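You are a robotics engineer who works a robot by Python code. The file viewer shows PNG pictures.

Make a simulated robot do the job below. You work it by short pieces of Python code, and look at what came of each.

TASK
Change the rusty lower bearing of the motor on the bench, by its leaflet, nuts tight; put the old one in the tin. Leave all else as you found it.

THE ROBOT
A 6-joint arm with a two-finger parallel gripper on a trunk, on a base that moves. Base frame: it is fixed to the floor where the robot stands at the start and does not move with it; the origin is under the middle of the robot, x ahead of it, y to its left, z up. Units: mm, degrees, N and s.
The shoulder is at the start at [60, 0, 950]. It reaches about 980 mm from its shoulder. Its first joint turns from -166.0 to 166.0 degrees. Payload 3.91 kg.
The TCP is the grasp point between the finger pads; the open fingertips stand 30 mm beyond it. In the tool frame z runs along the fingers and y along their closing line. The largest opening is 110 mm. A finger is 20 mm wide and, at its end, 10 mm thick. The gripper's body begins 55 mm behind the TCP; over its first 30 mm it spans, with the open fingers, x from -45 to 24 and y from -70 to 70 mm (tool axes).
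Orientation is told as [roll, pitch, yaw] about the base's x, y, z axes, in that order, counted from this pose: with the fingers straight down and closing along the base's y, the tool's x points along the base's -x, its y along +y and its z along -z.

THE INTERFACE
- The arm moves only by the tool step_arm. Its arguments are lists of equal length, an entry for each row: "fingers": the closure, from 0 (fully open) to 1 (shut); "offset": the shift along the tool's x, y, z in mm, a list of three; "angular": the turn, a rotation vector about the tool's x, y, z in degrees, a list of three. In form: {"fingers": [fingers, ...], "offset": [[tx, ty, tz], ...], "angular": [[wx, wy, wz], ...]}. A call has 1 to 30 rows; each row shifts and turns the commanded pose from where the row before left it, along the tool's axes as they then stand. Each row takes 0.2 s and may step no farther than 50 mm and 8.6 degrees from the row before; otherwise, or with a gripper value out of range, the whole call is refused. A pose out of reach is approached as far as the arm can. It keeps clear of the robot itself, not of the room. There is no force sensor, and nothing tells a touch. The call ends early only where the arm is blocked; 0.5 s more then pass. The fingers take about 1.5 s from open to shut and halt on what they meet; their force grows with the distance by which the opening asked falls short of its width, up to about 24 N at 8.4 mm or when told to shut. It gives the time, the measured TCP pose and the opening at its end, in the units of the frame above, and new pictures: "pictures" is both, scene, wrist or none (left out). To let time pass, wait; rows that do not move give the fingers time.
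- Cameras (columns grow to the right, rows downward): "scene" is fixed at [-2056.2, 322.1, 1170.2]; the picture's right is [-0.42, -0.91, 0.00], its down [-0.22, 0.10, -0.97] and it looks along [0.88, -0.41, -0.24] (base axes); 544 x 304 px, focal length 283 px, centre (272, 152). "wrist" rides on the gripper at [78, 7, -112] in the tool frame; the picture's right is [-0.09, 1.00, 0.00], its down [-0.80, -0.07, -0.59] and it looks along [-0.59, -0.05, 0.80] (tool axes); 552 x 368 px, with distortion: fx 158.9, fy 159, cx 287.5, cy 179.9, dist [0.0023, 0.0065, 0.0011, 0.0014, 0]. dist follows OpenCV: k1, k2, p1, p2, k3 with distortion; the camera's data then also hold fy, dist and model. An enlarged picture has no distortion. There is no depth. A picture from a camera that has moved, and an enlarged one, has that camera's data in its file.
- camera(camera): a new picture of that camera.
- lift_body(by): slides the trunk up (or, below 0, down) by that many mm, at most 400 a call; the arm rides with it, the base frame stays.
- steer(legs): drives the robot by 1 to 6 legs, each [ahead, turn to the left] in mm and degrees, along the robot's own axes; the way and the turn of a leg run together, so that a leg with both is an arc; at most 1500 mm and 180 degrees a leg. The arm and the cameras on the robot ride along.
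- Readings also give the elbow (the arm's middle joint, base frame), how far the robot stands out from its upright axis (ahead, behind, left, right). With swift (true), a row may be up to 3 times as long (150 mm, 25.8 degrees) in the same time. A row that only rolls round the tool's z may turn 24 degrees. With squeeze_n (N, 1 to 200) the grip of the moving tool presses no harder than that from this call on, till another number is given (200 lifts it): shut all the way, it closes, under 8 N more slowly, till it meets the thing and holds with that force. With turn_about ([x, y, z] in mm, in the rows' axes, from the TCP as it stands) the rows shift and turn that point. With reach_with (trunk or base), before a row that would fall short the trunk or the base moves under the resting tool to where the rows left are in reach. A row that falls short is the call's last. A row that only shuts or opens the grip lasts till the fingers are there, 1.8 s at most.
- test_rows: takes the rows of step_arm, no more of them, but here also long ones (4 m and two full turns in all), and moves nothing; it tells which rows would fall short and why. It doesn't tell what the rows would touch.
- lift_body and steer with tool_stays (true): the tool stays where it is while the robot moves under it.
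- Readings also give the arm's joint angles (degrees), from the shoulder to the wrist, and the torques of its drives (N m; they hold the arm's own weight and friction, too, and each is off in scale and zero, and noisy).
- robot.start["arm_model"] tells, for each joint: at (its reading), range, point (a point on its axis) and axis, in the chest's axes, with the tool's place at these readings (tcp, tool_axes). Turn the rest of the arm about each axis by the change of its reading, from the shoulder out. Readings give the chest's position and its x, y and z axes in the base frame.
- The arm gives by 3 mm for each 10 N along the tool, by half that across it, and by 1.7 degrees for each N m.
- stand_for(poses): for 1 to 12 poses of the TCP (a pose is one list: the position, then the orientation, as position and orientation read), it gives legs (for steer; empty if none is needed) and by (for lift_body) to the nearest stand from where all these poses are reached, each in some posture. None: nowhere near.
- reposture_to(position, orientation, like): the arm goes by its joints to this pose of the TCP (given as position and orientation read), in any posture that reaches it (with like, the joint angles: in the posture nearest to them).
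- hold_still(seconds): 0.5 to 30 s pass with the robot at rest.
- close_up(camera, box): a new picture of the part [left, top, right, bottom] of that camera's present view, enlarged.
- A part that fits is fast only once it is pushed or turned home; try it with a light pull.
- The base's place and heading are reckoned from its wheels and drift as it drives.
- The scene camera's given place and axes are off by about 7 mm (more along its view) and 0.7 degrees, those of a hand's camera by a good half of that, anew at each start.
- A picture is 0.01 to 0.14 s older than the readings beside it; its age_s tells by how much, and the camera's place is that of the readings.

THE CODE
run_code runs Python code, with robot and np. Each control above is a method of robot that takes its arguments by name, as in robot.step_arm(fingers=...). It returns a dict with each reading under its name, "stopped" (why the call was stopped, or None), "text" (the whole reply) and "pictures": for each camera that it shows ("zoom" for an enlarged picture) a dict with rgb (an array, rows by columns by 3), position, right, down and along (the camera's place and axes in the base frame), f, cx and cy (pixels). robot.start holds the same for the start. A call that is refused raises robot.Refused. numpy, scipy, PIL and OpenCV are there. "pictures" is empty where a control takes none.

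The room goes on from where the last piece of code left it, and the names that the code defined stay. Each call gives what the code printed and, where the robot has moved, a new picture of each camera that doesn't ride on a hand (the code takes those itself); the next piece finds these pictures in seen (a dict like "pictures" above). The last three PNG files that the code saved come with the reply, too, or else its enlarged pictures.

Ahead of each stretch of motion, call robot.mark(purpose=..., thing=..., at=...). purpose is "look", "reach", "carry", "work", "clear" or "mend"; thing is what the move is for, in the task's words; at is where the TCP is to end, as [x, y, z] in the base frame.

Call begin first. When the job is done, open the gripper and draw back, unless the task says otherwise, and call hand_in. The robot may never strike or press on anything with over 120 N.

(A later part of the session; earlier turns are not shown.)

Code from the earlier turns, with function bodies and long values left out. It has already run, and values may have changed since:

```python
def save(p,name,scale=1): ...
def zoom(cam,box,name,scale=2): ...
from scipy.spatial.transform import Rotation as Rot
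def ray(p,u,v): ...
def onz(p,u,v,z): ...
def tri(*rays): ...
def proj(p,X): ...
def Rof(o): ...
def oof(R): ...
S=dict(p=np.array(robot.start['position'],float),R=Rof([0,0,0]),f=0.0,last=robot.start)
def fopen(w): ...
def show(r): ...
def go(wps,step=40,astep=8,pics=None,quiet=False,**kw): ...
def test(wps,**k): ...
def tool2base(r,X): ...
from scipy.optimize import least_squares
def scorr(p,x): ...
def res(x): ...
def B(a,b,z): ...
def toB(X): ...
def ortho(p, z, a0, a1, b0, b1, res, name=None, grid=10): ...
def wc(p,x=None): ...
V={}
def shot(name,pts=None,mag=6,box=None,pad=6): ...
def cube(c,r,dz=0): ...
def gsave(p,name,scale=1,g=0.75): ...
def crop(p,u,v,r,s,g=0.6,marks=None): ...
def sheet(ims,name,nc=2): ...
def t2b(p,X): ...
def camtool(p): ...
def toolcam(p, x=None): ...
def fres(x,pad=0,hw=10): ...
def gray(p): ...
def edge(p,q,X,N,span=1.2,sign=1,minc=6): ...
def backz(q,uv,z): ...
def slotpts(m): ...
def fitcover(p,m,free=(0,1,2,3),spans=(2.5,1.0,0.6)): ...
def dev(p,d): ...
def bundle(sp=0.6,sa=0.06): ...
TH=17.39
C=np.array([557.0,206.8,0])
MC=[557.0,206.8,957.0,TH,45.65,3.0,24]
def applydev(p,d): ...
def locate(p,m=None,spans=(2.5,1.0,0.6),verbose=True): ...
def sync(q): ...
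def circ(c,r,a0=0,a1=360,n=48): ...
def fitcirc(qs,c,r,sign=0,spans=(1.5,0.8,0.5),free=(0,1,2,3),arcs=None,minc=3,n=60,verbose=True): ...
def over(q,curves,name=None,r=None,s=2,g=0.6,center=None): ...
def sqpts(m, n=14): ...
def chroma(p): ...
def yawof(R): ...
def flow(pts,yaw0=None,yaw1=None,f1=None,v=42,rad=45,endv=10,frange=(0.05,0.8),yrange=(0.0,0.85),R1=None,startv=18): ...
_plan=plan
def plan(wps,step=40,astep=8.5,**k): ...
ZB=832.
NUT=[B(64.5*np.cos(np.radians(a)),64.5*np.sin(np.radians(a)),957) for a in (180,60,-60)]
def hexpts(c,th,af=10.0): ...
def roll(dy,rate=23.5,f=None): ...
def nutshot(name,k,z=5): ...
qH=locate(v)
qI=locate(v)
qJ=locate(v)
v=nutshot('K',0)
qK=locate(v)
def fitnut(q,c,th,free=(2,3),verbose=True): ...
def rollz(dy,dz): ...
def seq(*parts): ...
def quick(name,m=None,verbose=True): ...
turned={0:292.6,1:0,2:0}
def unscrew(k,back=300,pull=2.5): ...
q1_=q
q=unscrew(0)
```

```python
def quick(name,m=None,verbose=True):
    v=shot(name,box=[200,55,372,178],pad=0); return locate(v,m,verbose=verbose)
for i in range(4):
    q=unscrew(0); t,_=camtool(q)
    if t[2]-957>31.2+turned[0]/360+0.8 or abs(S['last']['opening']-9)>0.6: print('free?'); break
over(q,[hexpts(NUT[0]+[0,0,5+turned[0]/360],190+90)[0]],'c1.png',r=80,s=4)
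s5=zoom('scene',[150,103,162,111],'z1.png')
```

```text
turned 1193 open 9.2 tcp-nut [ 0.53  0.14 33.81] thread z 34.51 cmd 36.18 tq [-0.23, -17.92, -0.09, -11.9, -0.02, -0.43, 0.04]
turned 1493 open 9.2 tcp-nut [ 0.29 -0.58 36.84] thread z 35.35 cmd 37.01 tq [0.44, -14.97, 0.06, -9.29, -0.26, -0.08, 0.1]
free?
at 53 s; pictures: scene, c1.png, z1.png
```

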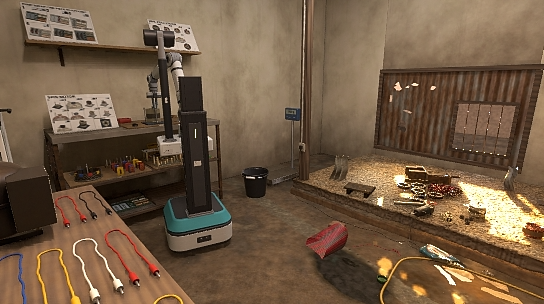

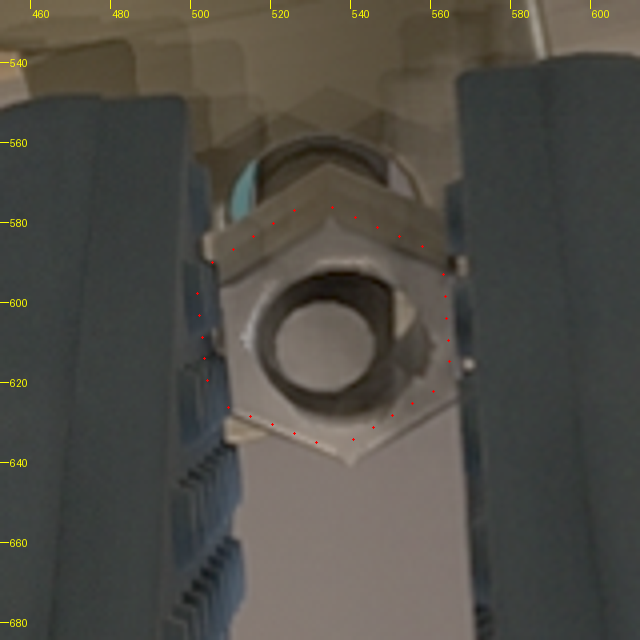

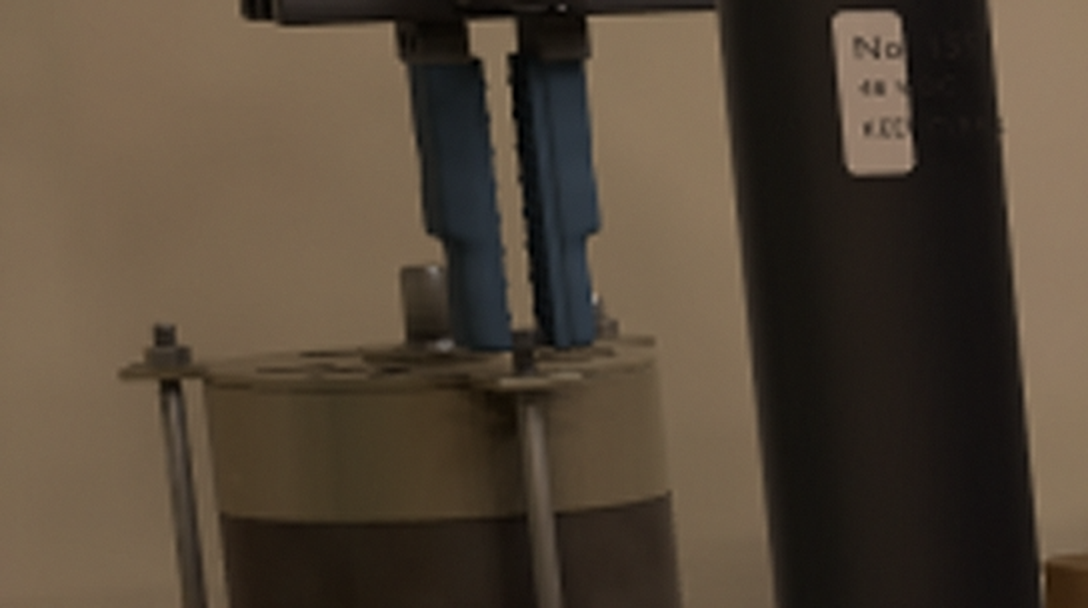

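```python
NP=[B(10,140,ZB),B(55,140,ZB),B(100,140,ZB)]
robot.mark(purpose='carry',thing='front nut',at=(NP[0]+[0,0,31]).tolist())
r=go([(S['p']+[0,0,8],None,None,4),(S['p']+[0,0,20],None,None,12)])
v=shot('L',box=[200,40,400,195]); q=locate(v); t,R=camtool(q)
m=fitnut(q,t+[0,0,-26],190+90,free=(0,1,2,3)); print('in hand',R.T@(m[:3]-t))
mh=fitcirc([q],NUT[0],4.5,1,free=(0,1,3))
sheet([over(q,[hexpts(m[:3],m[3],9.8)[0],circ(mh[:3],mh[3])[0]],r=100,s=4)],'c1.png',1)
```

```text
t 53.9 pos [495.4, 186.8, 1013.9] ori [0.2, -0.2, -170.3] open 9.2 stopped None | err [ 0.25 -0.72 -0.11] 
  q [-23.3, 12.0, 0.0, 101.8, 0.0, 66.4, -166.4] tq [-0.69, -15.39, -0.16, -9.74, -0.13, 0.01, 0.1]
located: n 66 rms 0.017 dev [-0.    0.   -0.01  1.22  0.28 -0.75] tcp [ 496.29  186.96 1012.96] B [ -63.87   -0.79 1012.96] ori [   0.02   -0.3  -170.28]
nut [492.15 186.43 979.67 279.57] 26 30
in hand [-3.99 -0.19 33.3 ]
circle [495.41 187.38 957.     4.27] B [-64.58  -0.12 957.  ] inl 44 / 52
at 54 s; pictures: scene, c1.png
```

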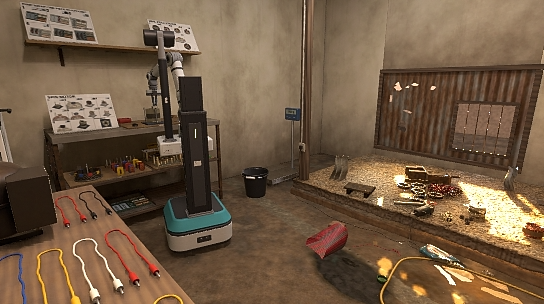

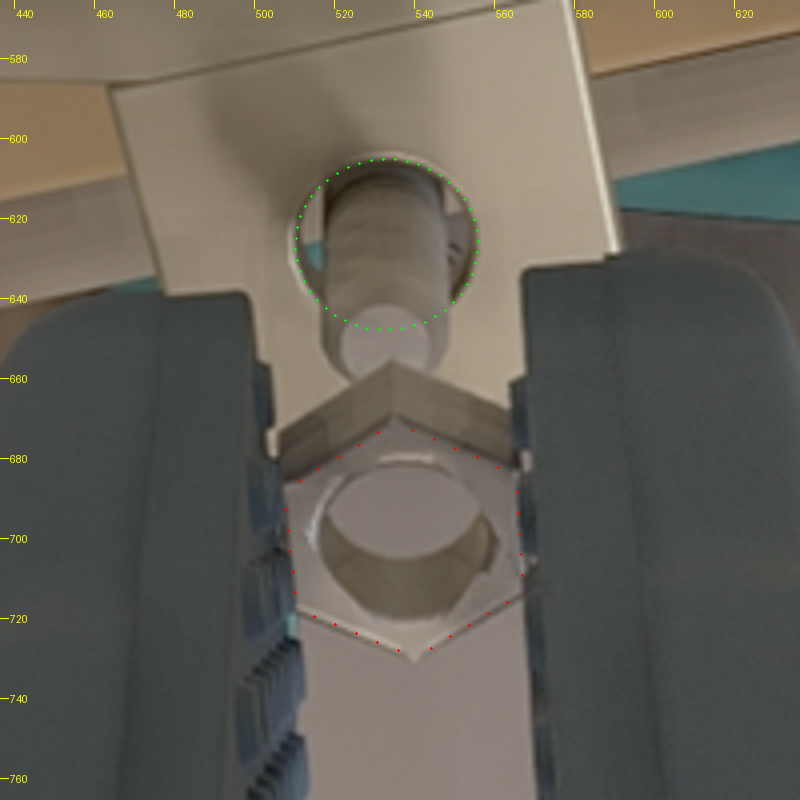

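```python
AMAX=[8.5]
def plan(wps,step=40,astep=8.5,**k): return _plan(wps,step,AMAX[0],**k)
def flow(pts,yaw1=None,f1=None,v=42,rad=45,endv=10,fat=0.3,yrange=(0.0,0.85),R1=None,startv=18,rate=8.3):
    P=[S['p'].copy()]+[np.array(p,float) for p in pts]; D=[P[0]]
    for i in range(1,len(P)-1):
        l0=np.linalg.norm(P[i]-P[i-1]);l1=np.linalg.norm(P[i+1]-P[i]); r0=min(rad,l0*0.5);r1=min(rad,l1*0.5)
        a=P[i]+(P[i-1]-P[i])*r0/l0;b=P[i]+(P[i+1]-P[i])*r1/l1
        for t in np.linspace(0,1,12): D.append((1-t)**2*a+2*t*(1-t)*P[i]+t*t*b)
    D.append(P[-1]); D=np.array(D); s=np.r_[0,np.cumsum(np.linalg.norm(np.diff(D,axis=0),axis=1))]; L=s[-1]
    Rs=S['R'].copy()
    if yaw1 is not None: rv=np.array([0,0,yaw1-S['yaw']])
    elif R1 is not None: rv=Rot.from_matrix(R1@Rs.T).as_rotvec(degrees=True)
    else: rv=np.zeros(3)
    ang=np.linalg.norm(rv); vy=min(v,rate*L*(yrange[1]-yrange[0])/ang) if ang>0 else v
    ss=[0.]
    while ss[-1]<L-1e-6:
        x=ss[-1]; st=min(v,startv+0.8*x,max(endv,0.45*(L-x)))
        if x<yrange[1]*L and x+st>yrange[0]*L: st=min(st,vy+max(0,yrange[0]*L-x))
        ss.append(min(L,x+st))
    out=[];f0=S['f']
    for x in ss[1:]:
        u=x/L; p=np.array([np.interp(x,s,D[:,k]) for k in range(3)])
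        ky=np.clip((u-yrange[0])/(yrange[1]-yrange[0]),0,1)
        out.append((p,Rot.from_rotvec(rv*ky,degrees=True).as_matrix()@Rs,f0 if (f1 is None or u<fat) else f1,50))
    if yaw1 is not None: S['yaw']=yaw1
    return out
def travel(pts,rate=8.3,**k):
    W=flow(pts,rate=rate,**k); sw=rate>8.5
    AMAX[0]=25 if sw else 8.5
    try: r=go(W,**({'swift':True} if sw else {}))
    finally: AMAX[0]=8.5
    return r
sync(q)
r=travel([B(0,135,1015),NP[0]+[0,0,38]],yaw1=TH-90,yrange=(0,0.62),rate=18)
v=shot('M',box=[200,40,400,195]); gsave(v,'w1.png',0.8); print(camtool(v)[0]-NP[0])
s5=zoom('scene',[130,119,146,128],'z1.png')
```

```text
t 58.2 pos [524.1, 344.4, 870.2] ori [-0.1, 0.0, -72.7] open 9.2 stopped None | err [-0.6   1.01  0.2 ] 
  q [-36.6, 34.1, 0.0, 91.5, 0.0, 54.3, 109.2] tq [-0.58, -22.06, -0.04, -9.34, -0.14, -0.12, 0.08]
[-0.19  0.69 37.56]
at 58 s; pictures: scene, w1.png, z1.png
```

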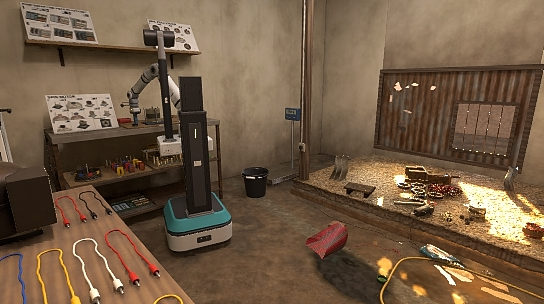

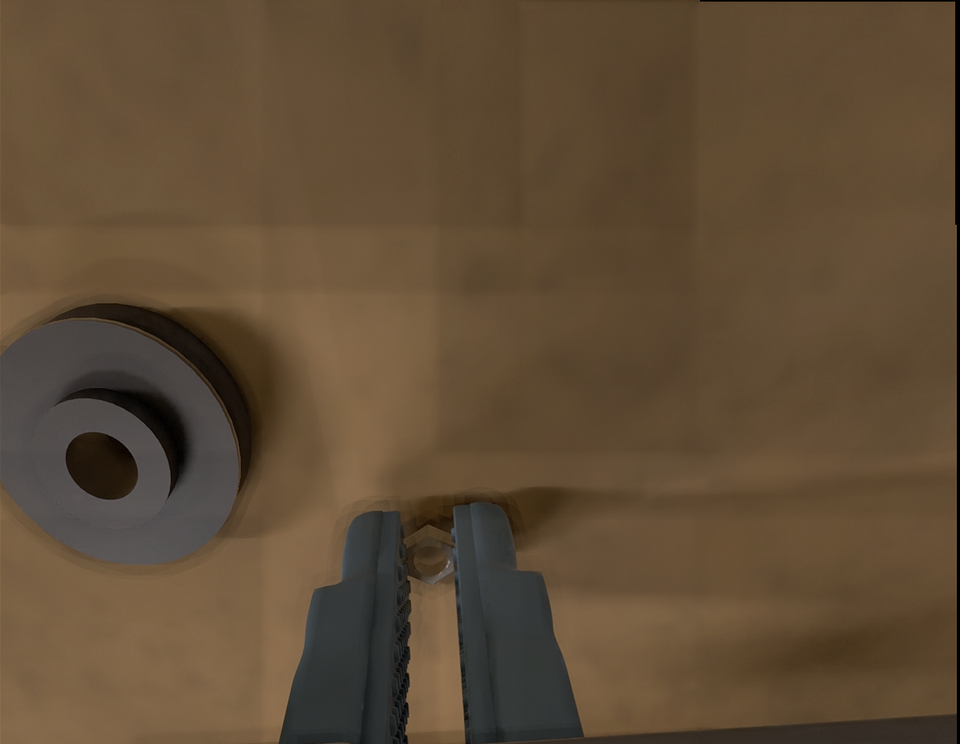

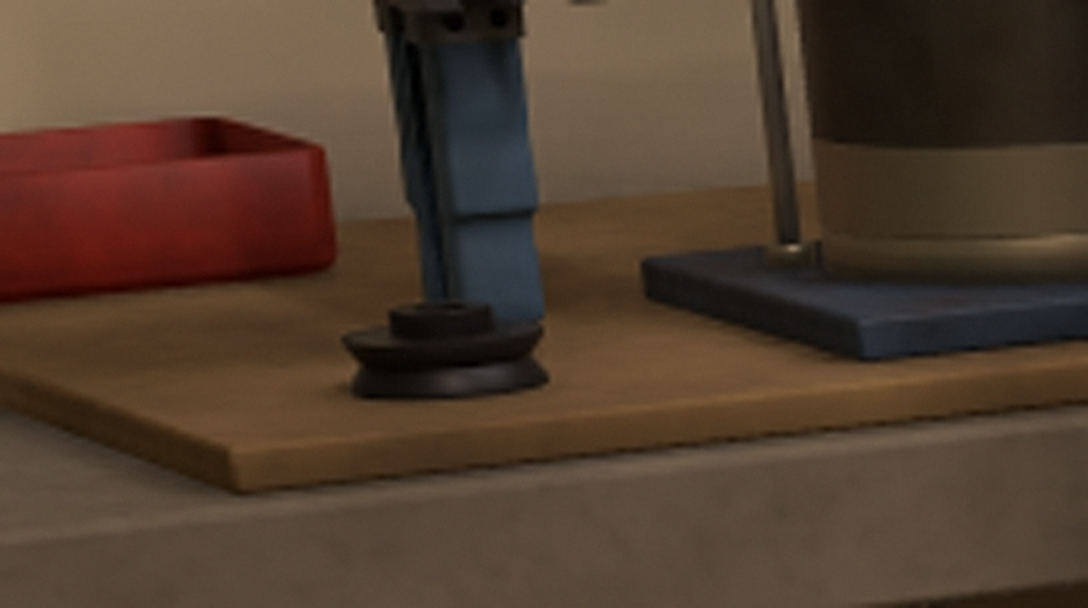

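```python
r=go([(NP[0]+[0,0,31.0],None,None,4)])
robot.mark(purpose='clear',thing='front nut',at=(NP[0]+[0,0,70]).tolist())
r=go([(None,None,fopen(19))])
v=shot('P0',box=[240,130,340,190]); t,R=camtool(v); m=fitnut(v,t+[0,0,-26],S['yaw']+90,free=(0,1,3)); print('in hand',R.T@(m[:3]-t),'tcp',t-NP[0]); NPm={0:m}
im=over(v,[hexpts(m[:3],m[3],9.8)[0]],r=80,s=4)
robot.mark(purpose='reach',thing='back left nut',at=(NUT[1]+[0,0,31]).tolist())
r=travel([NP[0]+[0,0,185],NUT[1]+[0,0,60],NUT[1]+[0,0,44]],yaw1=TH-120,yrange=(0.3,0.9))
v=shot('N1',box=[170,20,420,195]); q=locate(v); gsave(v,'w1.png',0.7)
sheet([im,over(q,[hexpts(NUT[1]+[0,0,5],TH+90)[0]],r=80,s=4)],'c1.png')
```

```text
t 58.9 pos [523.3, 345.7, 863.9] ori [0.0, 0.0, -72.7] open 9.2 stopped None | err [-1.4   2.31  0.9 ] 
  q [-36.6, 34.4, 0.0, 92.1, 0.0, 53.3, 109.2] tq [-0.23, -22.58, 0.05, -8.61, -0.14, -0.09, 0.09]
t 59.7 pos [523.4, 345.6, 863.8] ori [0.0, 0.0, -72.7] open 19.5 stopped None | err [-1.3   2.21  0.8 ] 
  q [-36.6, 34.5, 0.0, 92.1, 0.0, 53.3, 109.2] tq [-0.46, -22.37, 0.01, -8.89, -0.16, -0.08, 0.1]
nut [524.69 344.34 835.98  17.26] 17 30
in hand [ 0.62  0.04 26.  ] tcp [ 0.12  0.37 29.98]
t 62.0 pos [568.3, 269.8, 1000.2] ori [0.0, -0.1, -102.6] open 19.5 stopped None | err [-2.78  0.06 -0.8 ] 
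  q [-28.0, 26.6, 0.0, 82.3, 0.0, 71.1, 130.7] tq [-1.1, -20.8, 0.28, -9.96, -0.19, -0.12, 0.12]
located: n 9 rms 0.036 dev [ 0.38  0.22  0.21 -0.39  2.01  4.13] tcp [ 568.58  271.1  1004.84] B [  30.27   57.9  1004.84] ori [  -0.3     0.32 -102.6 ]
at 62 s; pictures: scene, w1.png, c1.png
```

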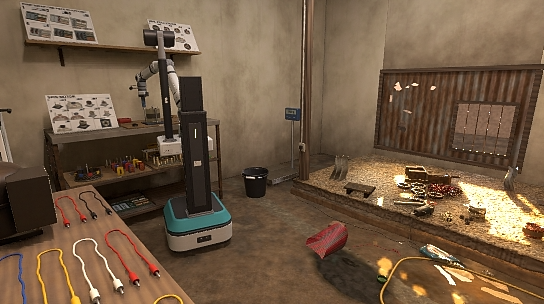

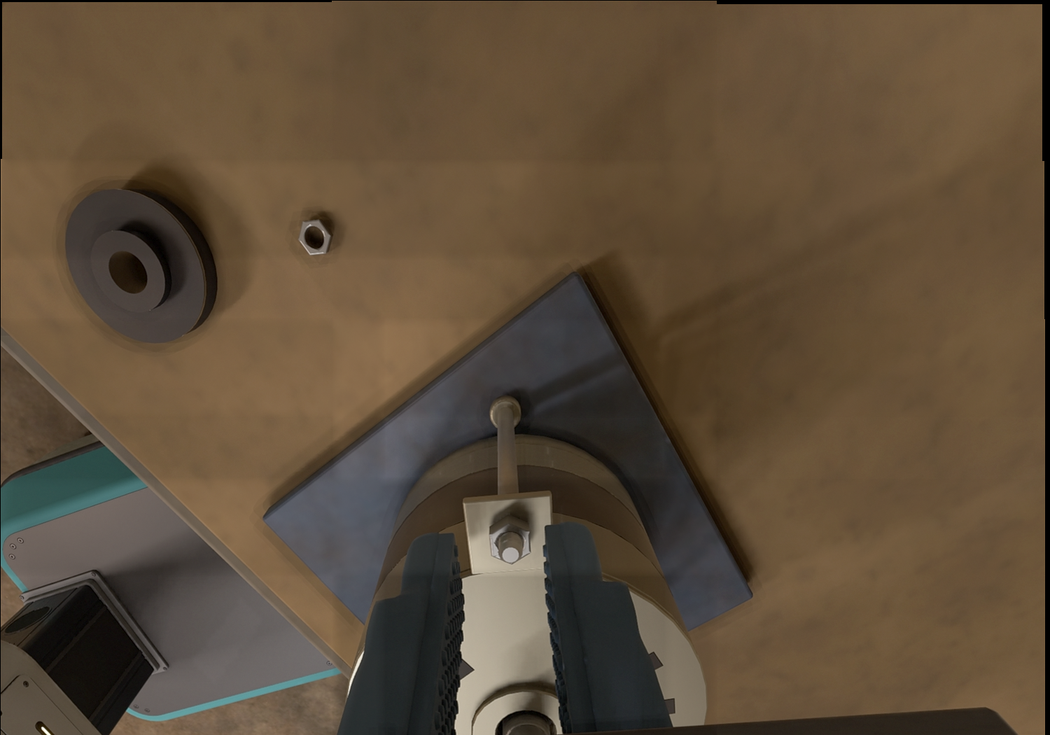

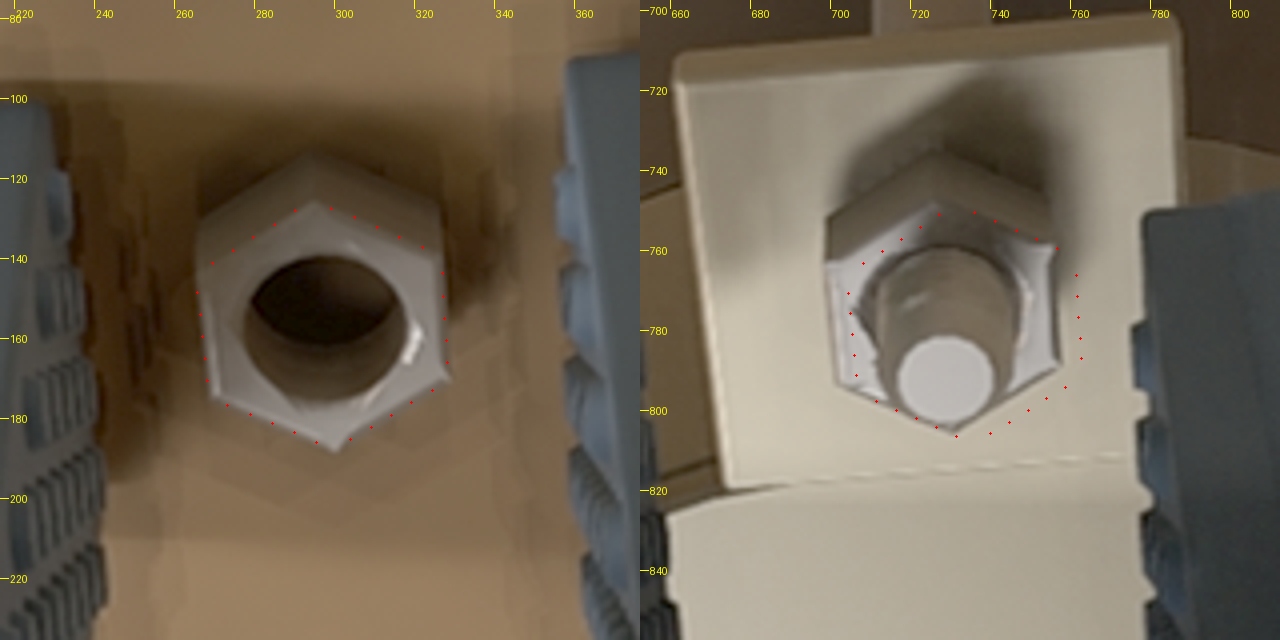

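```python
GV=[locate(V[n],verbose=False) for n in 'ABCDGHJKL']
def platepts(cam,h=79.8,zt=841.6,zb=832.6,n=14,c=(0,0),th=0):
    X=[];N=[]
    for k in range(4):
        a=np.radians(TH+th+90*k); e=np.array([np.cos(a),np.sin(a),0]); t=np.array([-e[1],e[0],0])
        z=zb if (cam-C)@e>h else zt
        for s_ in np.linspace(-h+5,h-5,n): X.append(B(c[0],c[1],z)+e*h+t*s_);N.append(e)
    return np.array(X),np.array(N)
def earpts(hw=10.5,ro=74.2,z=957):
    X=[];N=[]
    for k in (180,60,-60):
        a=np.radians(TH+k); e=np.array([np.cos(a),np.sin(a),0]); t=np.array([-e[1],e[0],0])
        for s_ in(-8,-4,0,4,8): X.append(B(0,0,z)+e*ro+t*s_);N.append(e)
        for r_ in(58,62,66,70):
            for sg in(-1,1): X.append(B(0,0,z)+e*r_+t*sg*hw);N.append(t*sg)
    return np.array(X),np.array(N)
Q=GV+[]
m=np.array([79.8,841.6,0,0,0.])
CH=[chroma(q) for q in Q]
for sp in(2,1):
    obs=[edge(c_,wc(q),*platepts(q['position'],m[0],m[1],c=m[2:4],th=m[4]),sp,1,minc=15) for q,c_ in zip(Q,CH)]
    def rs(m):
        out=[]
        for q,(uv,ok) in zip(Q,obs):
            X,N=platepts(q['position'],m[0],m[1],c=m[2:4],th=m[4]); out.append(((backz(wc(q),uv,X[:,2])-X)*N).sum(1)[ok])
        return np.concatenate(out)
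    s=least_squares(rs,m,loss='cauchy',f_scale=0.15); m=s.x
print('plate',m,(abs(s.fun)<0.2).sum(),len(s.fun),np.median(abs(s.fun))); PL=m.copy()
for k in range(3):
    fitcirc([q for q in Q],NUT[k]+[0,0,11],2.0,0,spans=(0.6,0.4),minc=8,n=24)
q=GV[2]; sheet([over(q,[earpts()[0]],center=NUT[k],r=110,s=3) for k in(0,1)],'c1.png')
```

```text
plate [ 79.19 843.15  -0.19   0.1    0.01] 158 174 0.07634568982942766
circle [495.46 187.53 967.72   1.95] B [-64.49   0.   967.72] inl 188 / 194
circle [571.46 269.59 967.46   2.22] B [ 32.57  55.6  967.46] inl 49 / 62
circle [604.48 162.99 967.68   2.03] B [ 32.22 -56.   967.68] inl 53 / 59
at 62 s; pictures: c1.png
```

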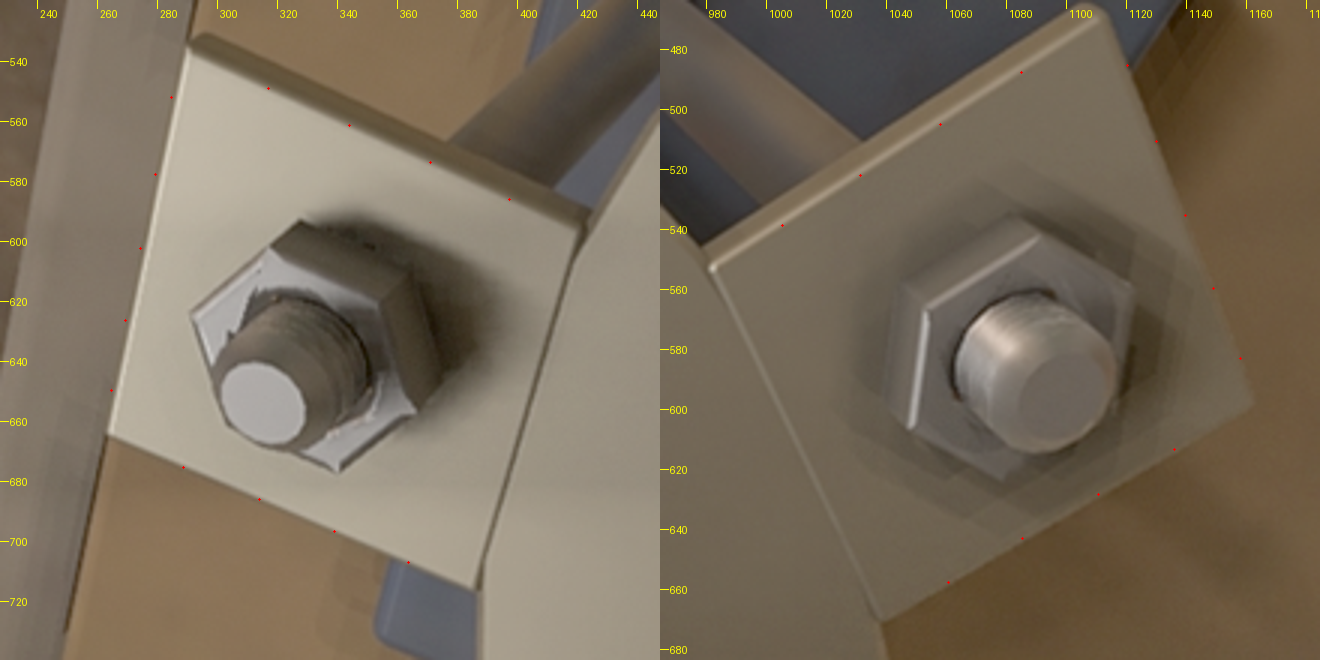

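```python
def LM(names,cam):
    L=[]
    if 's' in names: L.append((*slotpts(MC),'g',1,6,0.05))
    if 'p' in names: L.append((*platepts(cam,79.2,843.1,833.5,c=(-0.2,0.1)),'c',1,15,0.2))
    if 'e' in names: L.append((*earpts(10.5,74.0),'g',0,8,0.1))
    if 't' in names:
        for k in range(3): L.append((*circ(NUT[k]+[0,0,10.7],2.0,n=12),'g',0,8,0.1))
    for k in EXTRA:
        if k in names: L+=EXTRA[k]
    return L
EXTRA={}
def locate(p,names='spet',spans=(3,1.5,0.8,0.5),verbose=True,d0=None):
    raw=p.get('raw',p); d=np.zeros(6) if d0 is None else np.array(d0,float); ch=chroma(raw); L=LM(names,raw['position'])
    X=np.concatenate([l[0] for l in L]);N=np.concatenate([l[1] for l in L]);sg=np.concatenate([np.full(len(l[0]),l[5]) for l in L])
    for it,sp in enumerate(spans):
        q=wc(dev(raw,d)); o=[edge(raw if l[2]=='g' else ch,q,l[0],l[1],sp*(1.5 if l[2]=='c' else 1),l[3],l[4]) for l in L]
        uv=np.concatenate([a for a,b in o]);ok=np.concatenate([b for a,b in o])
        def r1(d): return ((backz(wc(dev(raw,d)),uv,X[:,2])-X)*N).sum(1)
        for k in ((6,2) if it==0 else (2 if it==1 else 1.5,)):
            for _ in range(5):
                w=1/np.sqrt(1+(r1(d)/sg/k)**2)
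                s=least_squares(lambda d:np.r_[(r1(d)/sg*w)[ok]*0.6,d[:3]/0.08,(d[3:]-[0,0,0.5])/0.8],d,max_nfev=3); d=s.x
    r_=r1(d); inl=ok&(np.abs(r_)<2.5*sg); sd=np.sqrt(np.diag(np.linalg.inv(s.jac.T@s.jac)))
    q=applydev(raw,d); q['raw']=raw; t,R=camtool(q); q['inl']=X[inl]; q['sd']=sd[3:]
    if verbose:
        cnt=np.split(inl,np.cumsum([len(l[0]) for l in L])[:-1])
        print('located: n',[int(c.sum()) for c in cnt],'dev',d,'sd',sd[3:],'B',toB(t),'ori',oof(R))
    return q
for n in 'GK': locate(V[n]); locate(V[n],'pet')
q=locate(V['N1']); print(camtool(q)[0]-NUT[1])
sheet([over(q,[hexpts(NUT[1]+[0,0,5],TH+90)[0],earpts(10.5,74)[0]],center=NUT[1],r=100,s=4)],'c1.png',1)
```

```text
located: n [99, 17, 15, 12, 0, 4] dev [0.05 0.1  0.07 0.04 0.24 0.84] sd [0.03 0.04 0.06] B [ -63.49   -0.43 1003.2 ] ori [  -0.23    0.14 -102.51]
located: n [17, 20, 12, 0, 6] dev [0.02 0.09 0.12 0.06 0.33 0.89] sd [0.07 0.1  0.13] B [ -63.44   -0.36 1003.25] ori [  -0.21    0.12 -102.46]
located: n [66, 5, 2, 7, 0, 0] dev [ 0.02 -0.01  0.02  0.39 -0.2   1.11] sd [0.04 0.04 0.07] B [-64.46  -0.03 988.86] ori [  -0.15   -0.37 -169.79]
located: n [5, 2, 9, 0, 0] dev [-0.02 -0.    0.01  0.26 -0.18  0.64] sd [0.29 0.09 0.48] B [-64.57   0.03 988.39] ori [  -0.11   -0.38 -169.81]
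located: n [10, 19, 10, 0, 12, 0] dev [ 0.03  0.05 -0.02 -0.06  0.15  0.88] sd [0.06 0.09 0.13] B [  30.03   56.03 1001.58] ori [  -0.06    0.02 -102.82]
[-2.17 -0.5  44.58]
at 62 s; pictures: c1.png
```

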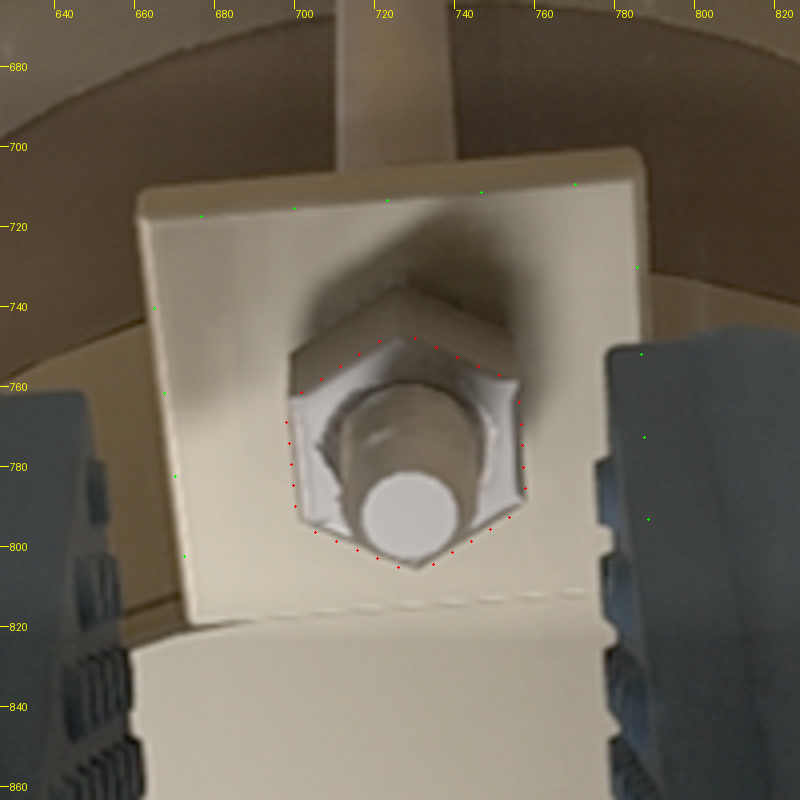

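```python
def quick(name,verbose=True,names='spet'):
    v=shot(name,box=[200,55,372,178],pad=0); return locate(v,names,verbose=verbose)
sync(q)
r=go([(NUT[1]+[0,0,31.2],None,None,6)])
q=quick('n'); print(camtool(q)[0]-NUT[1]); e=camtool(q)[0]-(NUT[1]+[0,0,31.2])
robot.mark(purpose='work',thing='back left nut',at=(NUT[1]+[0,0,35]).tolist())
sync(q)
W=[(NUT[1]+[0,0,31.2]+0.2*e,None,None)] if np.linalg.norm(e)>0.7 else []
dy=195-S['yaw']
r=go(seq(W,[(None,None,1.0)],lambda:rollz(16,1.0),lambda:roll(dy-16))); turned[1]=dy
q=quick('n'); print(camtool(q)[0]-NUT[1])
for i in range(3): q=unscrew(1)
over(q,[hexpts(NUT[1]+[0,0,5+turned[1]/360],195+90)[0]],'c1.png',r=80,s=4);
```

```text
t 63.0 pos [572.3, 269.1, 987.5] ori [0.0, 0.0, -102.6] open 19.5 stopped None | err [ 1.22 -0.64 -0.7 ] 
  q [-27.7, 27.6, 0.0, 82.9, 0.0, 69.4, 130.4] tq [-0.17, -21.58, -0.01, -9.78, -0.14, -0.18, 0.06]
located: n [0, 14, 8, 0, 12, 0] dev [ 0.14 -0.06  0.02  1.26 -0.72  0.  ] sd [0.07 0.15 0.3 ] B [ 33.65  54.28 987.71] ori [  -0.07    0.01 -102.8 ]
[ 1.81 -1.09 30.71]
t 66.9 pos [571.4, 271.2, 988.9] ori [0.0, 0.3, -164.8] open 9.0 stopped None | err [-0.04  1.67 -0.2 ] 
  q [-27.9, 27.3, 0.0, 83.1, -0.1, 69.3, -167.1] tq [-1.61, -20.13, 0.04, -9.48, 0.32, 0.21, 0.09]
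located: n [33, 5, 3, 0, 10, 0] dev [-0.04 -0.02 -0.08  0.79 -0.56  0.76] sd [0.08 0.06 0.12] B [ 32.76  55.83 989.5 ] ori [  -0.03    0.13 -164.9 ]
[ 0.5   0.12 32.5 ]
turned 598 open 9.0 tcp-nut [ 0.31  0.25 33.56] thread z 32.86 cmd 34.53 tq [-3.12, -22.76, -0.35, -10.06, 0.7, 0.32, 0.09]
turned 898 open 9.0 tcp-nut [ 0.19  0.23 34.89] thread z 33.69 cmd 35.36 tq [-2.3, -21.85, 0.07, -10.33, 0.27, 0.14, 0.06]
turned 1198 open 9.0 tcp-nut [ 1.1   0.32 34.95] thread z 34.53 cmd 36.19 tq [-1.9, -23.58, 0.05, -11.39, 0.41, 0.25, 0.07]
at 89 s; pictures: scene, c1.png
```

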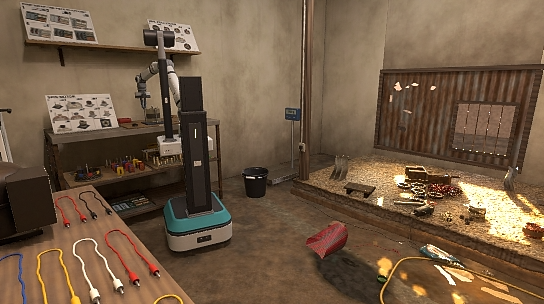

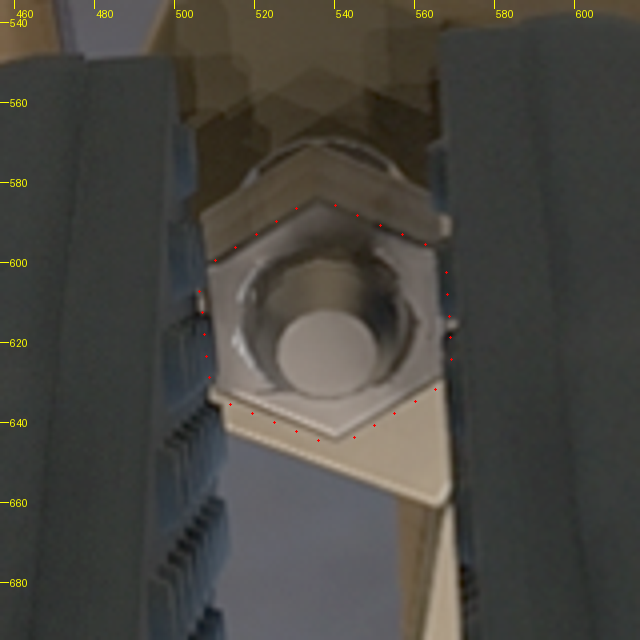

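```python
q=unscrew(1)
over(q,[hexpts(NUT[1]+[0,0,5+turned[1]/360],195+90)[0]],'c1.png',r=80,s=4);
```

```text
turned 1498 open 9.0 tcp-nut [-0.12  0.4  38.04] thread z 35.36 cmd 37.03 tq [-2.51, -20.43, -0.07, -10.05, 0.69, -0.25, 0.05]
at 97 s; pictures: scene, c1.png
```

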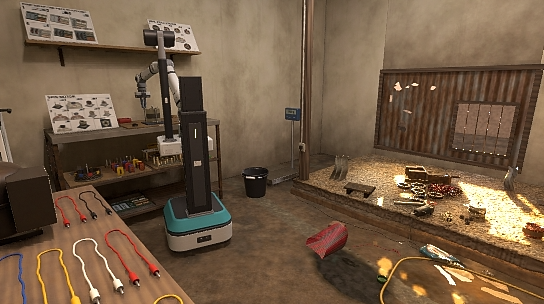

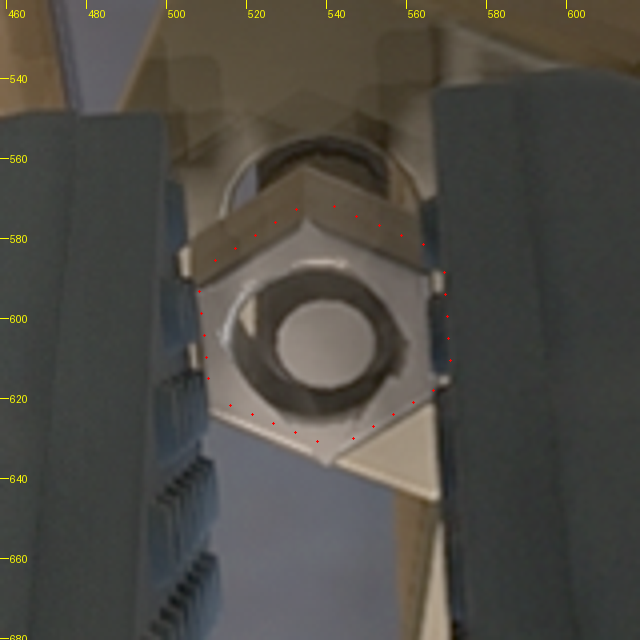

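```python
robot.mark(purpose='carry',thing='back left nut',at=(NP[1]+[0,0,31]).tolist())
r=go([(S['p']+[0,0,8],None,None,4),(S['p']+[0,0,14],None,None,6)])
q=quick('n'); print('true-cmd',camtool(q)[0]-S['p'],r['opening'])
im0=over(q,[hexpts(camtool(q)[0]+[0,0,-26.2],195+90)[0]],r=80,s=4)
assert abs(r['opening']-9.1)<0.5
sync(q)
r=travel([B(50,138,1012),NP[1]+[0,0,36]],yaw1=TH-90,yrange=(0,0.55),rate=20)
r=go([(NP[1]+[0,0,31.0],None,None,3)])
robot.mark(purpose='clear',thing='back left nut',at=(NP[1]+[0,0,70]).tolist())
r=go([(None,None,fopen(19))])
v=shot('P1',box=[240,130,340,190]); t,R=camtool(v); m=fitnut(v,t+[0,0,-26],S['yaw']+90,free=(0,1,3)); print('in hand',R.T@(m[:3]-t),'tcp',t-NP[1]); NPm[1]=m
im=over(v,[hexpts(m[:3],m[3],9.8)[0]],r=80,s=4)
robot.mark(purpose='reach',thing='back right nut',at=(NUT[2]+[0,0,31]).tolist())
r=travel([NP[1]+[0,0,195],NUT[2]+[0,0,68],NUT[2]+[0,0,44]],yaw1=TH-120,yrange=(0.3,0.9))
v=shot('N2',box=[170,20,420,195]); q=locate(v); gsave(v,'w1.png',0.7); print('true-cmd',camtool(q)[0]-S['p'])
sheet([im0,im,over(q,[hexpts(NUT[2]+[0,0,5],TH+90)[0]],r=80,s=4)],'c1.png')
```

```text
t 97.8 pos [569.6, 270.3, 1007.5] ori [-0.2, -0.1, -165.0] open 9.0 stopped None | err [-1.84  0.77 -0.53] 
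  q [-27.9, 26.7, 0.0, 81.0, 0.2, 72.2, -167.2] tq [-0.4, -20.24, -0.04, -10.01, -0.21, 0.0, 0.1]
located: n [41, 7, 10, 0, 5, 0] dev [ 0.01 -0.03 -0.09 -0.74 -0.04  0.44] sd [0.06 0.06 0.12] B [  32.34   56.13 1008.15] ori [  -0.24   -0.02 -165.07]
true-cmd [-0.36  0.51  0.12] 9.0
t 102.1 pos [565.4, 358.2, 867.4] ori [0.2, 0.2, -72.5] open 9.0 stopped None | err [-2.24  1.36 -0.6 ] 
  q [-35.3, 39.5, 0.0, 82.1, 0.2, 58.1, 107.7] tq [-1.09, -24.35, -0.11, -9.15, -0.18, -0.17, 0.11]
t 102.6 pos [566.2, 358.4, 864.1] ori [0.2, 0.2, -72.5] open 9.0 stopped None | err [-1.44  1.56  1.1 ] 
  q [-35.3, 39.8, 0.0, 82.2, 0.2, 57.8, 107.7] tq [-0.6, -22.88, 0.03, -8.44, -0.13, -0.27, 0.1]
t 103.2 pos [566.1, 358.3, 864.1] ori [0.0, -0.1, -72.6] open 19.1 stopped None | err [-1.54  1.46  1.1 ] 
  q [-35.4, 40.1, 0.0, 81.8, -0.1, 58.2, 108.0] tq [-0.85, -23.89, -0.01, -8.94, -0.14, -0.2, 0.07]
nut [566.74 358.61 836.    16.61] 26 30
in hand [ 0.2  -0.31 26.  ] tcp [-0.49  1.79 30.  ]
t 106.0 pos [603.2, 162.7, 1000.4] ori [-0.2, -0.1, -102.6] open 19.1 stopped None | err [-1.27 -0.43 -0.6 ] 
  q [-16.8, 25.5, 0.0, 84.2, 0.0, 70.5, 119.3] tq [-0.81, -20.77, -0.13, -9.6, -0.2, -0.17, 0.08]
located: n [99, 6, 29, 12, 6, 12] dev [ 0.11 -0.04  0.05 -0.4   2.19  0.45] sd [0.03 0.04 0.08] B [  31.12  -55.32 1000.09] ori [  -0.22   -0.19 -102.5 ]
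true-cmd [-1.23  0.17 -0.91]
at 106 s; pictures: scene, w1.png, c1.png
```

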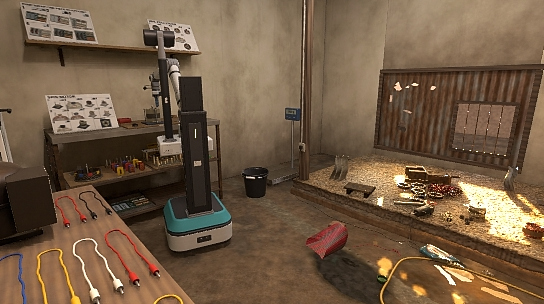

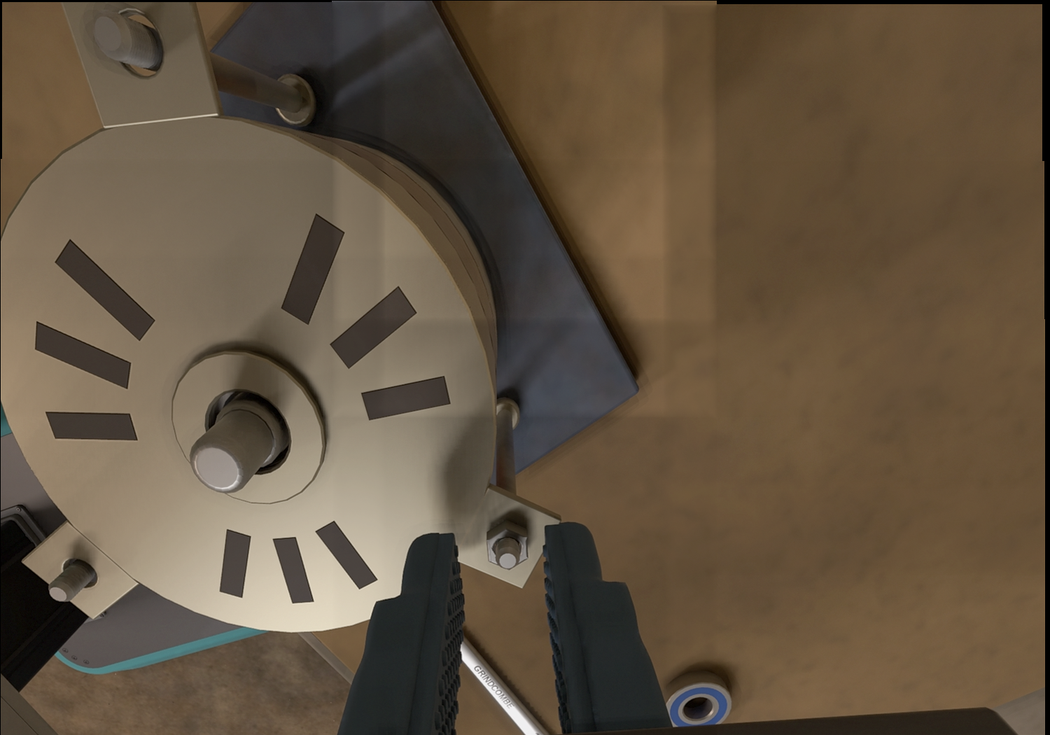

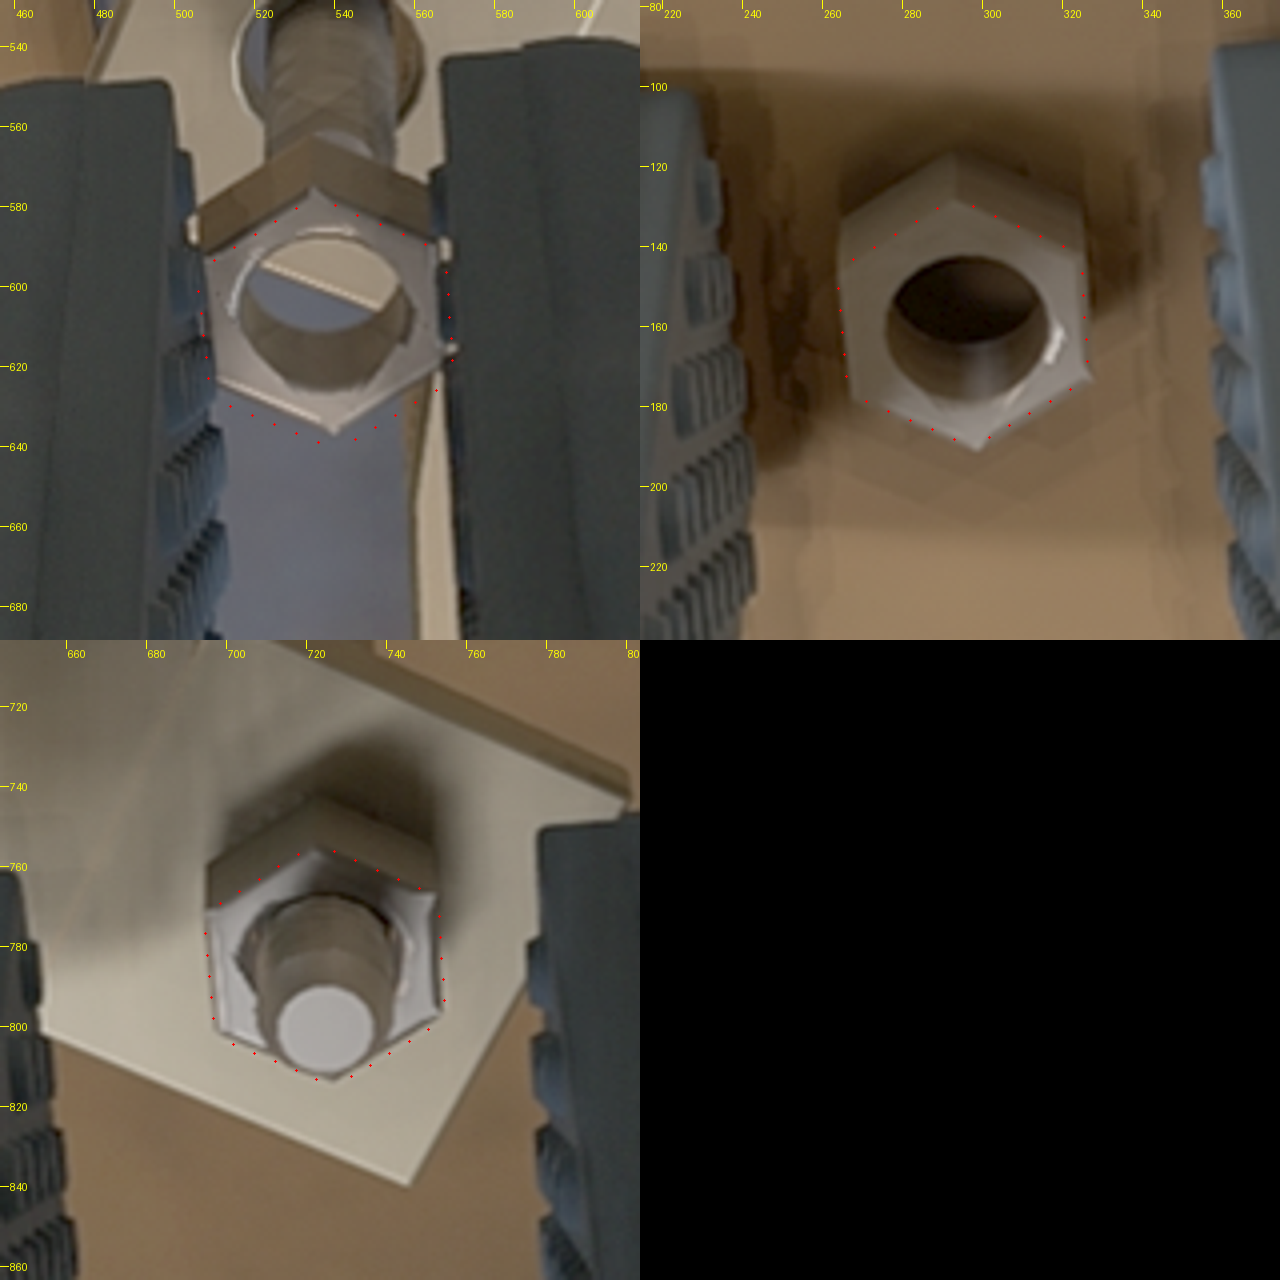

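```python
r=go([(NUT[2]+[0.4,0,31.4],None,None,6)])
q=quick('n'); e=camtool(q)[0]-(NUT[2]+[0,0,31.2]); print(e)
robot.mark(purpose='work',thing='back right nut',at=(NUT[2]+[0,0,35]).tolist())
S['p']=NUT[2]+[0,0,31.2]+0.7*e
W=[(NUT[2]+[0,0,31.2],None,None)] if np.linalg.norm(e)>0.8 else []
dy=185-S['yaw']
r=go(seq(W,[(None,None,1.0)],lambda:rollz(16,1.0),lambda:roll(dy-16))); turned[2]=dy
q=quick('n'); print(camtool(q)[0]-NUT[2])
for i in range(4): q=unscrew(2)
over(q,[hexpts(NUT[2]+[0,0,5+turned[2]/360],185+90)[0]],'c1.png',r=80,s=4);
```

```text
t 106.9 pos [604.2, 163.2, 989.1] ori [-0.2, -0.2, -102.6] open 19.1 stopped None | err [-0.67  0.07  0.7 ] 
  q [-16.8, 26.0, 0.0, 85.2, -0.1, 69.0, 119.3] tq [-0.61, -19.58, 0.1, -9.74, -0.11, -0.13, 0.12]
located: n [66, 5, 9, 0, 0, 12] dev [ 0.04 -0.02  0.03  0.44  0.35  0.4 ] sd [0.04 0.04 0.08] B [ 31.74 -55.25 989.09] ori [  -0.22   -0.15 -102.48]
[-0.67  0.43  0.89]
t 111.0 pos [604.1, 164.3, 988.9] ori [0.2, -0.3, -174.7] open 9.3 stopped None | err [-0.37  1.17 -0.3 ] 
  q [-16.8, 26.2, 0.0, 85.0, -0.2, 69.1, -168.5] tq [-1.63, -21.92, -0.24, -12.12, 0.33, -0.79, 0.1]
located: n [33, 18, 4, 0, 0, 9] dev [ 0.08  0.02 -0.03 -0.27  0.46 -0.12] sd [0.08 0.05 0.1 ] B [ 32.41 -55.69 988.33] ori [   0.19   -0.37 -174.74]
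[ 0.11  0.21 31.33]
turned 588 open 9.1 tcp-nut [ 0.67  0.22 32.33] thread z 32.83 cmd 34.50 tq [-2.26, -23.71, 0.17, -12.12, 0.64, -0.41, 0.09]
turned 888 open 9.1 tcp-nut [ 1.    0.26 33.29] thread z 33.67 cmd 35.33 tq [-2.35, -23.86, 0.29, -10.79, 0.52, 0.41, 0.06]
turned 1188 open 9.1 tcp-nut [ 0.07  0.06 34.85] thread z 34.50 cmd 36.17 tq [-1.64, -23.69, -0.04, -12.54, 0.26, -1.0, 0.08]
turned 1488 open 9.1 tcp-nut [ 0.17  0.41 36.3 ] thread z 35.33 cmd 37.00 tq [-1.08, -19.62, -0.22, -9.69, 0.08, -0.08, 0.04]
at 141 s; pictures: scene, c1.png
```

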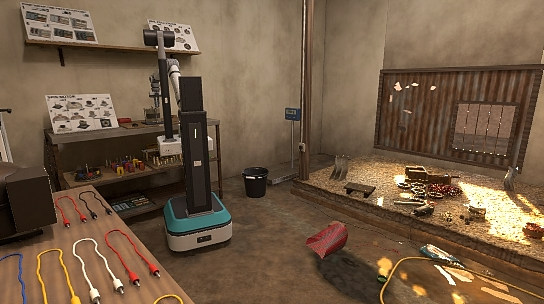

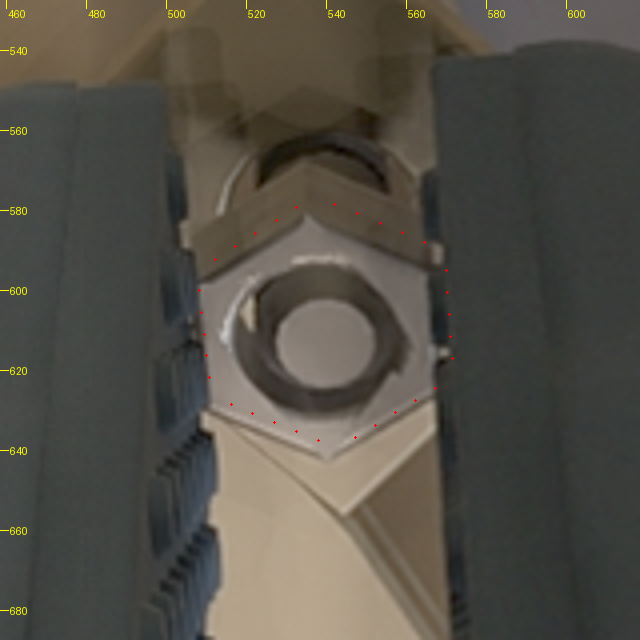

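```python
robot.mark(purpose='carry',thing='back right nut',at=(NP[2]+[0,0,31]).tolist())
r=go([(S['p']+[0,0,8],None,None,4),(S['p']+[0,0,14],None,None,6)])
q=quick('n'); print('true-cmd',camtool(q)[0]-S['p'],r['opening'])
im0=over(q,[hexpts(camtool(q)[0]+[0,0,-26.2],185+90)[0]],r=80,s=4)
assert abs(r['opening']-9.1)<0.5 and abs(camtool(q)[0][2]-S['p'][2])<2
sync(q)
r=travel([B(98,136,1014),NP[2]+[0,0,36]],yaw1=TH-90,yrange=(0,0.62),rate=20)
r=go([(NP[2]+[0,0,31.0],None,None,3)])
robot.mark(purpose='clear',thing='back right nut',at=(NP[2]+[0,0,70]).tolist())
r=go([(None,None,fopen(19))])
v=shot('P2',box=[240,130,340,190]); t,R=camtool(v); m=fitnut(v,t+[0,0,-26],S['yaw']+90,free=(0,1,3)); print('in hand',R.T@(m[:3]-t),'tcp',t-NP[2]); NPm[2]=m
im=over(v,[hexpts(m[:3],m[3],9.8)[0]],r=80,s=4); sheet([im0,im],'c1.png')
qN1=locate(V['N1']);qN2=locate(V['N2'])
Q=[GV[1],GV[2],GV[4],qN2]
mc=fitcirc(Q,B(0,0,957),55,0,spans=(1,0.6),n=120)
mb=fitcirc([GV[4],qN2],B(0,0,959),16.5,0,spans=(1,0.6),n=120)
over(qN1,[circ(B(0,0,z),55,n=96)[0] for z in (957,920,880,857,843)],'c2.png',center=B(20,40,900),r=260,s=2)
s6=zoom('scene',[140,105,166,127],'z1.png')
```

```text
t 142.3 pos [604.5, 163.7, 1008.6] ori [-0.1, 0.0, -175.0] open 9.1 stopped None | err [0.03 0.57 0.6 ] 
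  q [-16.8, 25.3, 0.0, 83.3, 0.0, 71.3, -168.1] tq [-0.55, -20.05, -0.02, -10.04, -0.16, -0.04, 0.13]
located: n [41, 19, 11, 0, 2, 7] dev [ 0.07  0.05 -0.04 -0.45  0.22  0.88] sd [0.08 0.05 0.09] B [  32.72  -55.12 1007.97] ori [  -0.08    0.04 -175.15]
true-cmd [ 0.23  0.85 -0.03] 9.1
t 146.4 pos [609.0, 369.7, 868.4] ori [-0.1, 0.0, -72.5] open 9.1 stopped None | err [-1.59 -0.59  0.4 ] 
  q [-34.0, 45.9, 0.0, 70.1, 0.0, 64.0, 106.6] tq [-0.9, -25.66, -0.03, -9.88, -0.21, -0.07, 0.11]
t 147.1 pos [610.3, 370.8, 863.7] ori [-0.1, 0.0, -72.5] open 9.1 stopped None | err [-0.29  0.51  0.7 ] 
  q [-34.0, 46.3, 0.0, 70.2, 0.0, 63.5, 106.5] tq [-0.42, -24.79, -0.01, -8.83, -0.1, -0.25, 0.06]
t 148.0 pos [609.3, 371.3, 862.1] ori [-0.1, 0.0, -72.5] open 19.5 stopped None | err [-1.29  1.01 -0.9 ] 
  q [-34.0, 46.3, 0.0, 70.2, 0.0, 63.5, 106.5] tq [-0.54, -26.28, -0.27, -9.63, -0.14, -0.11, 0.06]
nut [609.94 369.6  835.86  16.57] 27 30
in hand [-0.66 -0.37 26.  ] tcp [-0.46  0.08 29.86]
located: n [10, 19, 10, 0, 12, 0] dev [ 0.03  0.05 -0.02 -0.06  0.15  0.88] sd [0.06 0.09 0.13] B [  30.03   56.03 1001.58] ori [  -0.06    0.02 -102.82]
located: n [99, 6, 29, 12, 6, 12] dev [ 0.11 -0.04  0.05 -0.4   2.19  0.45] sd [0.03 0.04 0.08] B [  31.12  -55.32 1000.09] ori [  -0.22   -0.19 -102.5 ]
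circle [557.05 206.83 956.38  55.36] B [  0.06   0.02 956.38] inl 216 / 383
circle [557.02 206.86 958.98  16.65] B [  0.04   0.05 958.98] inl 153 / 229
at 148 s; pictures: scene, c1.png, c2.png, z1.png
```

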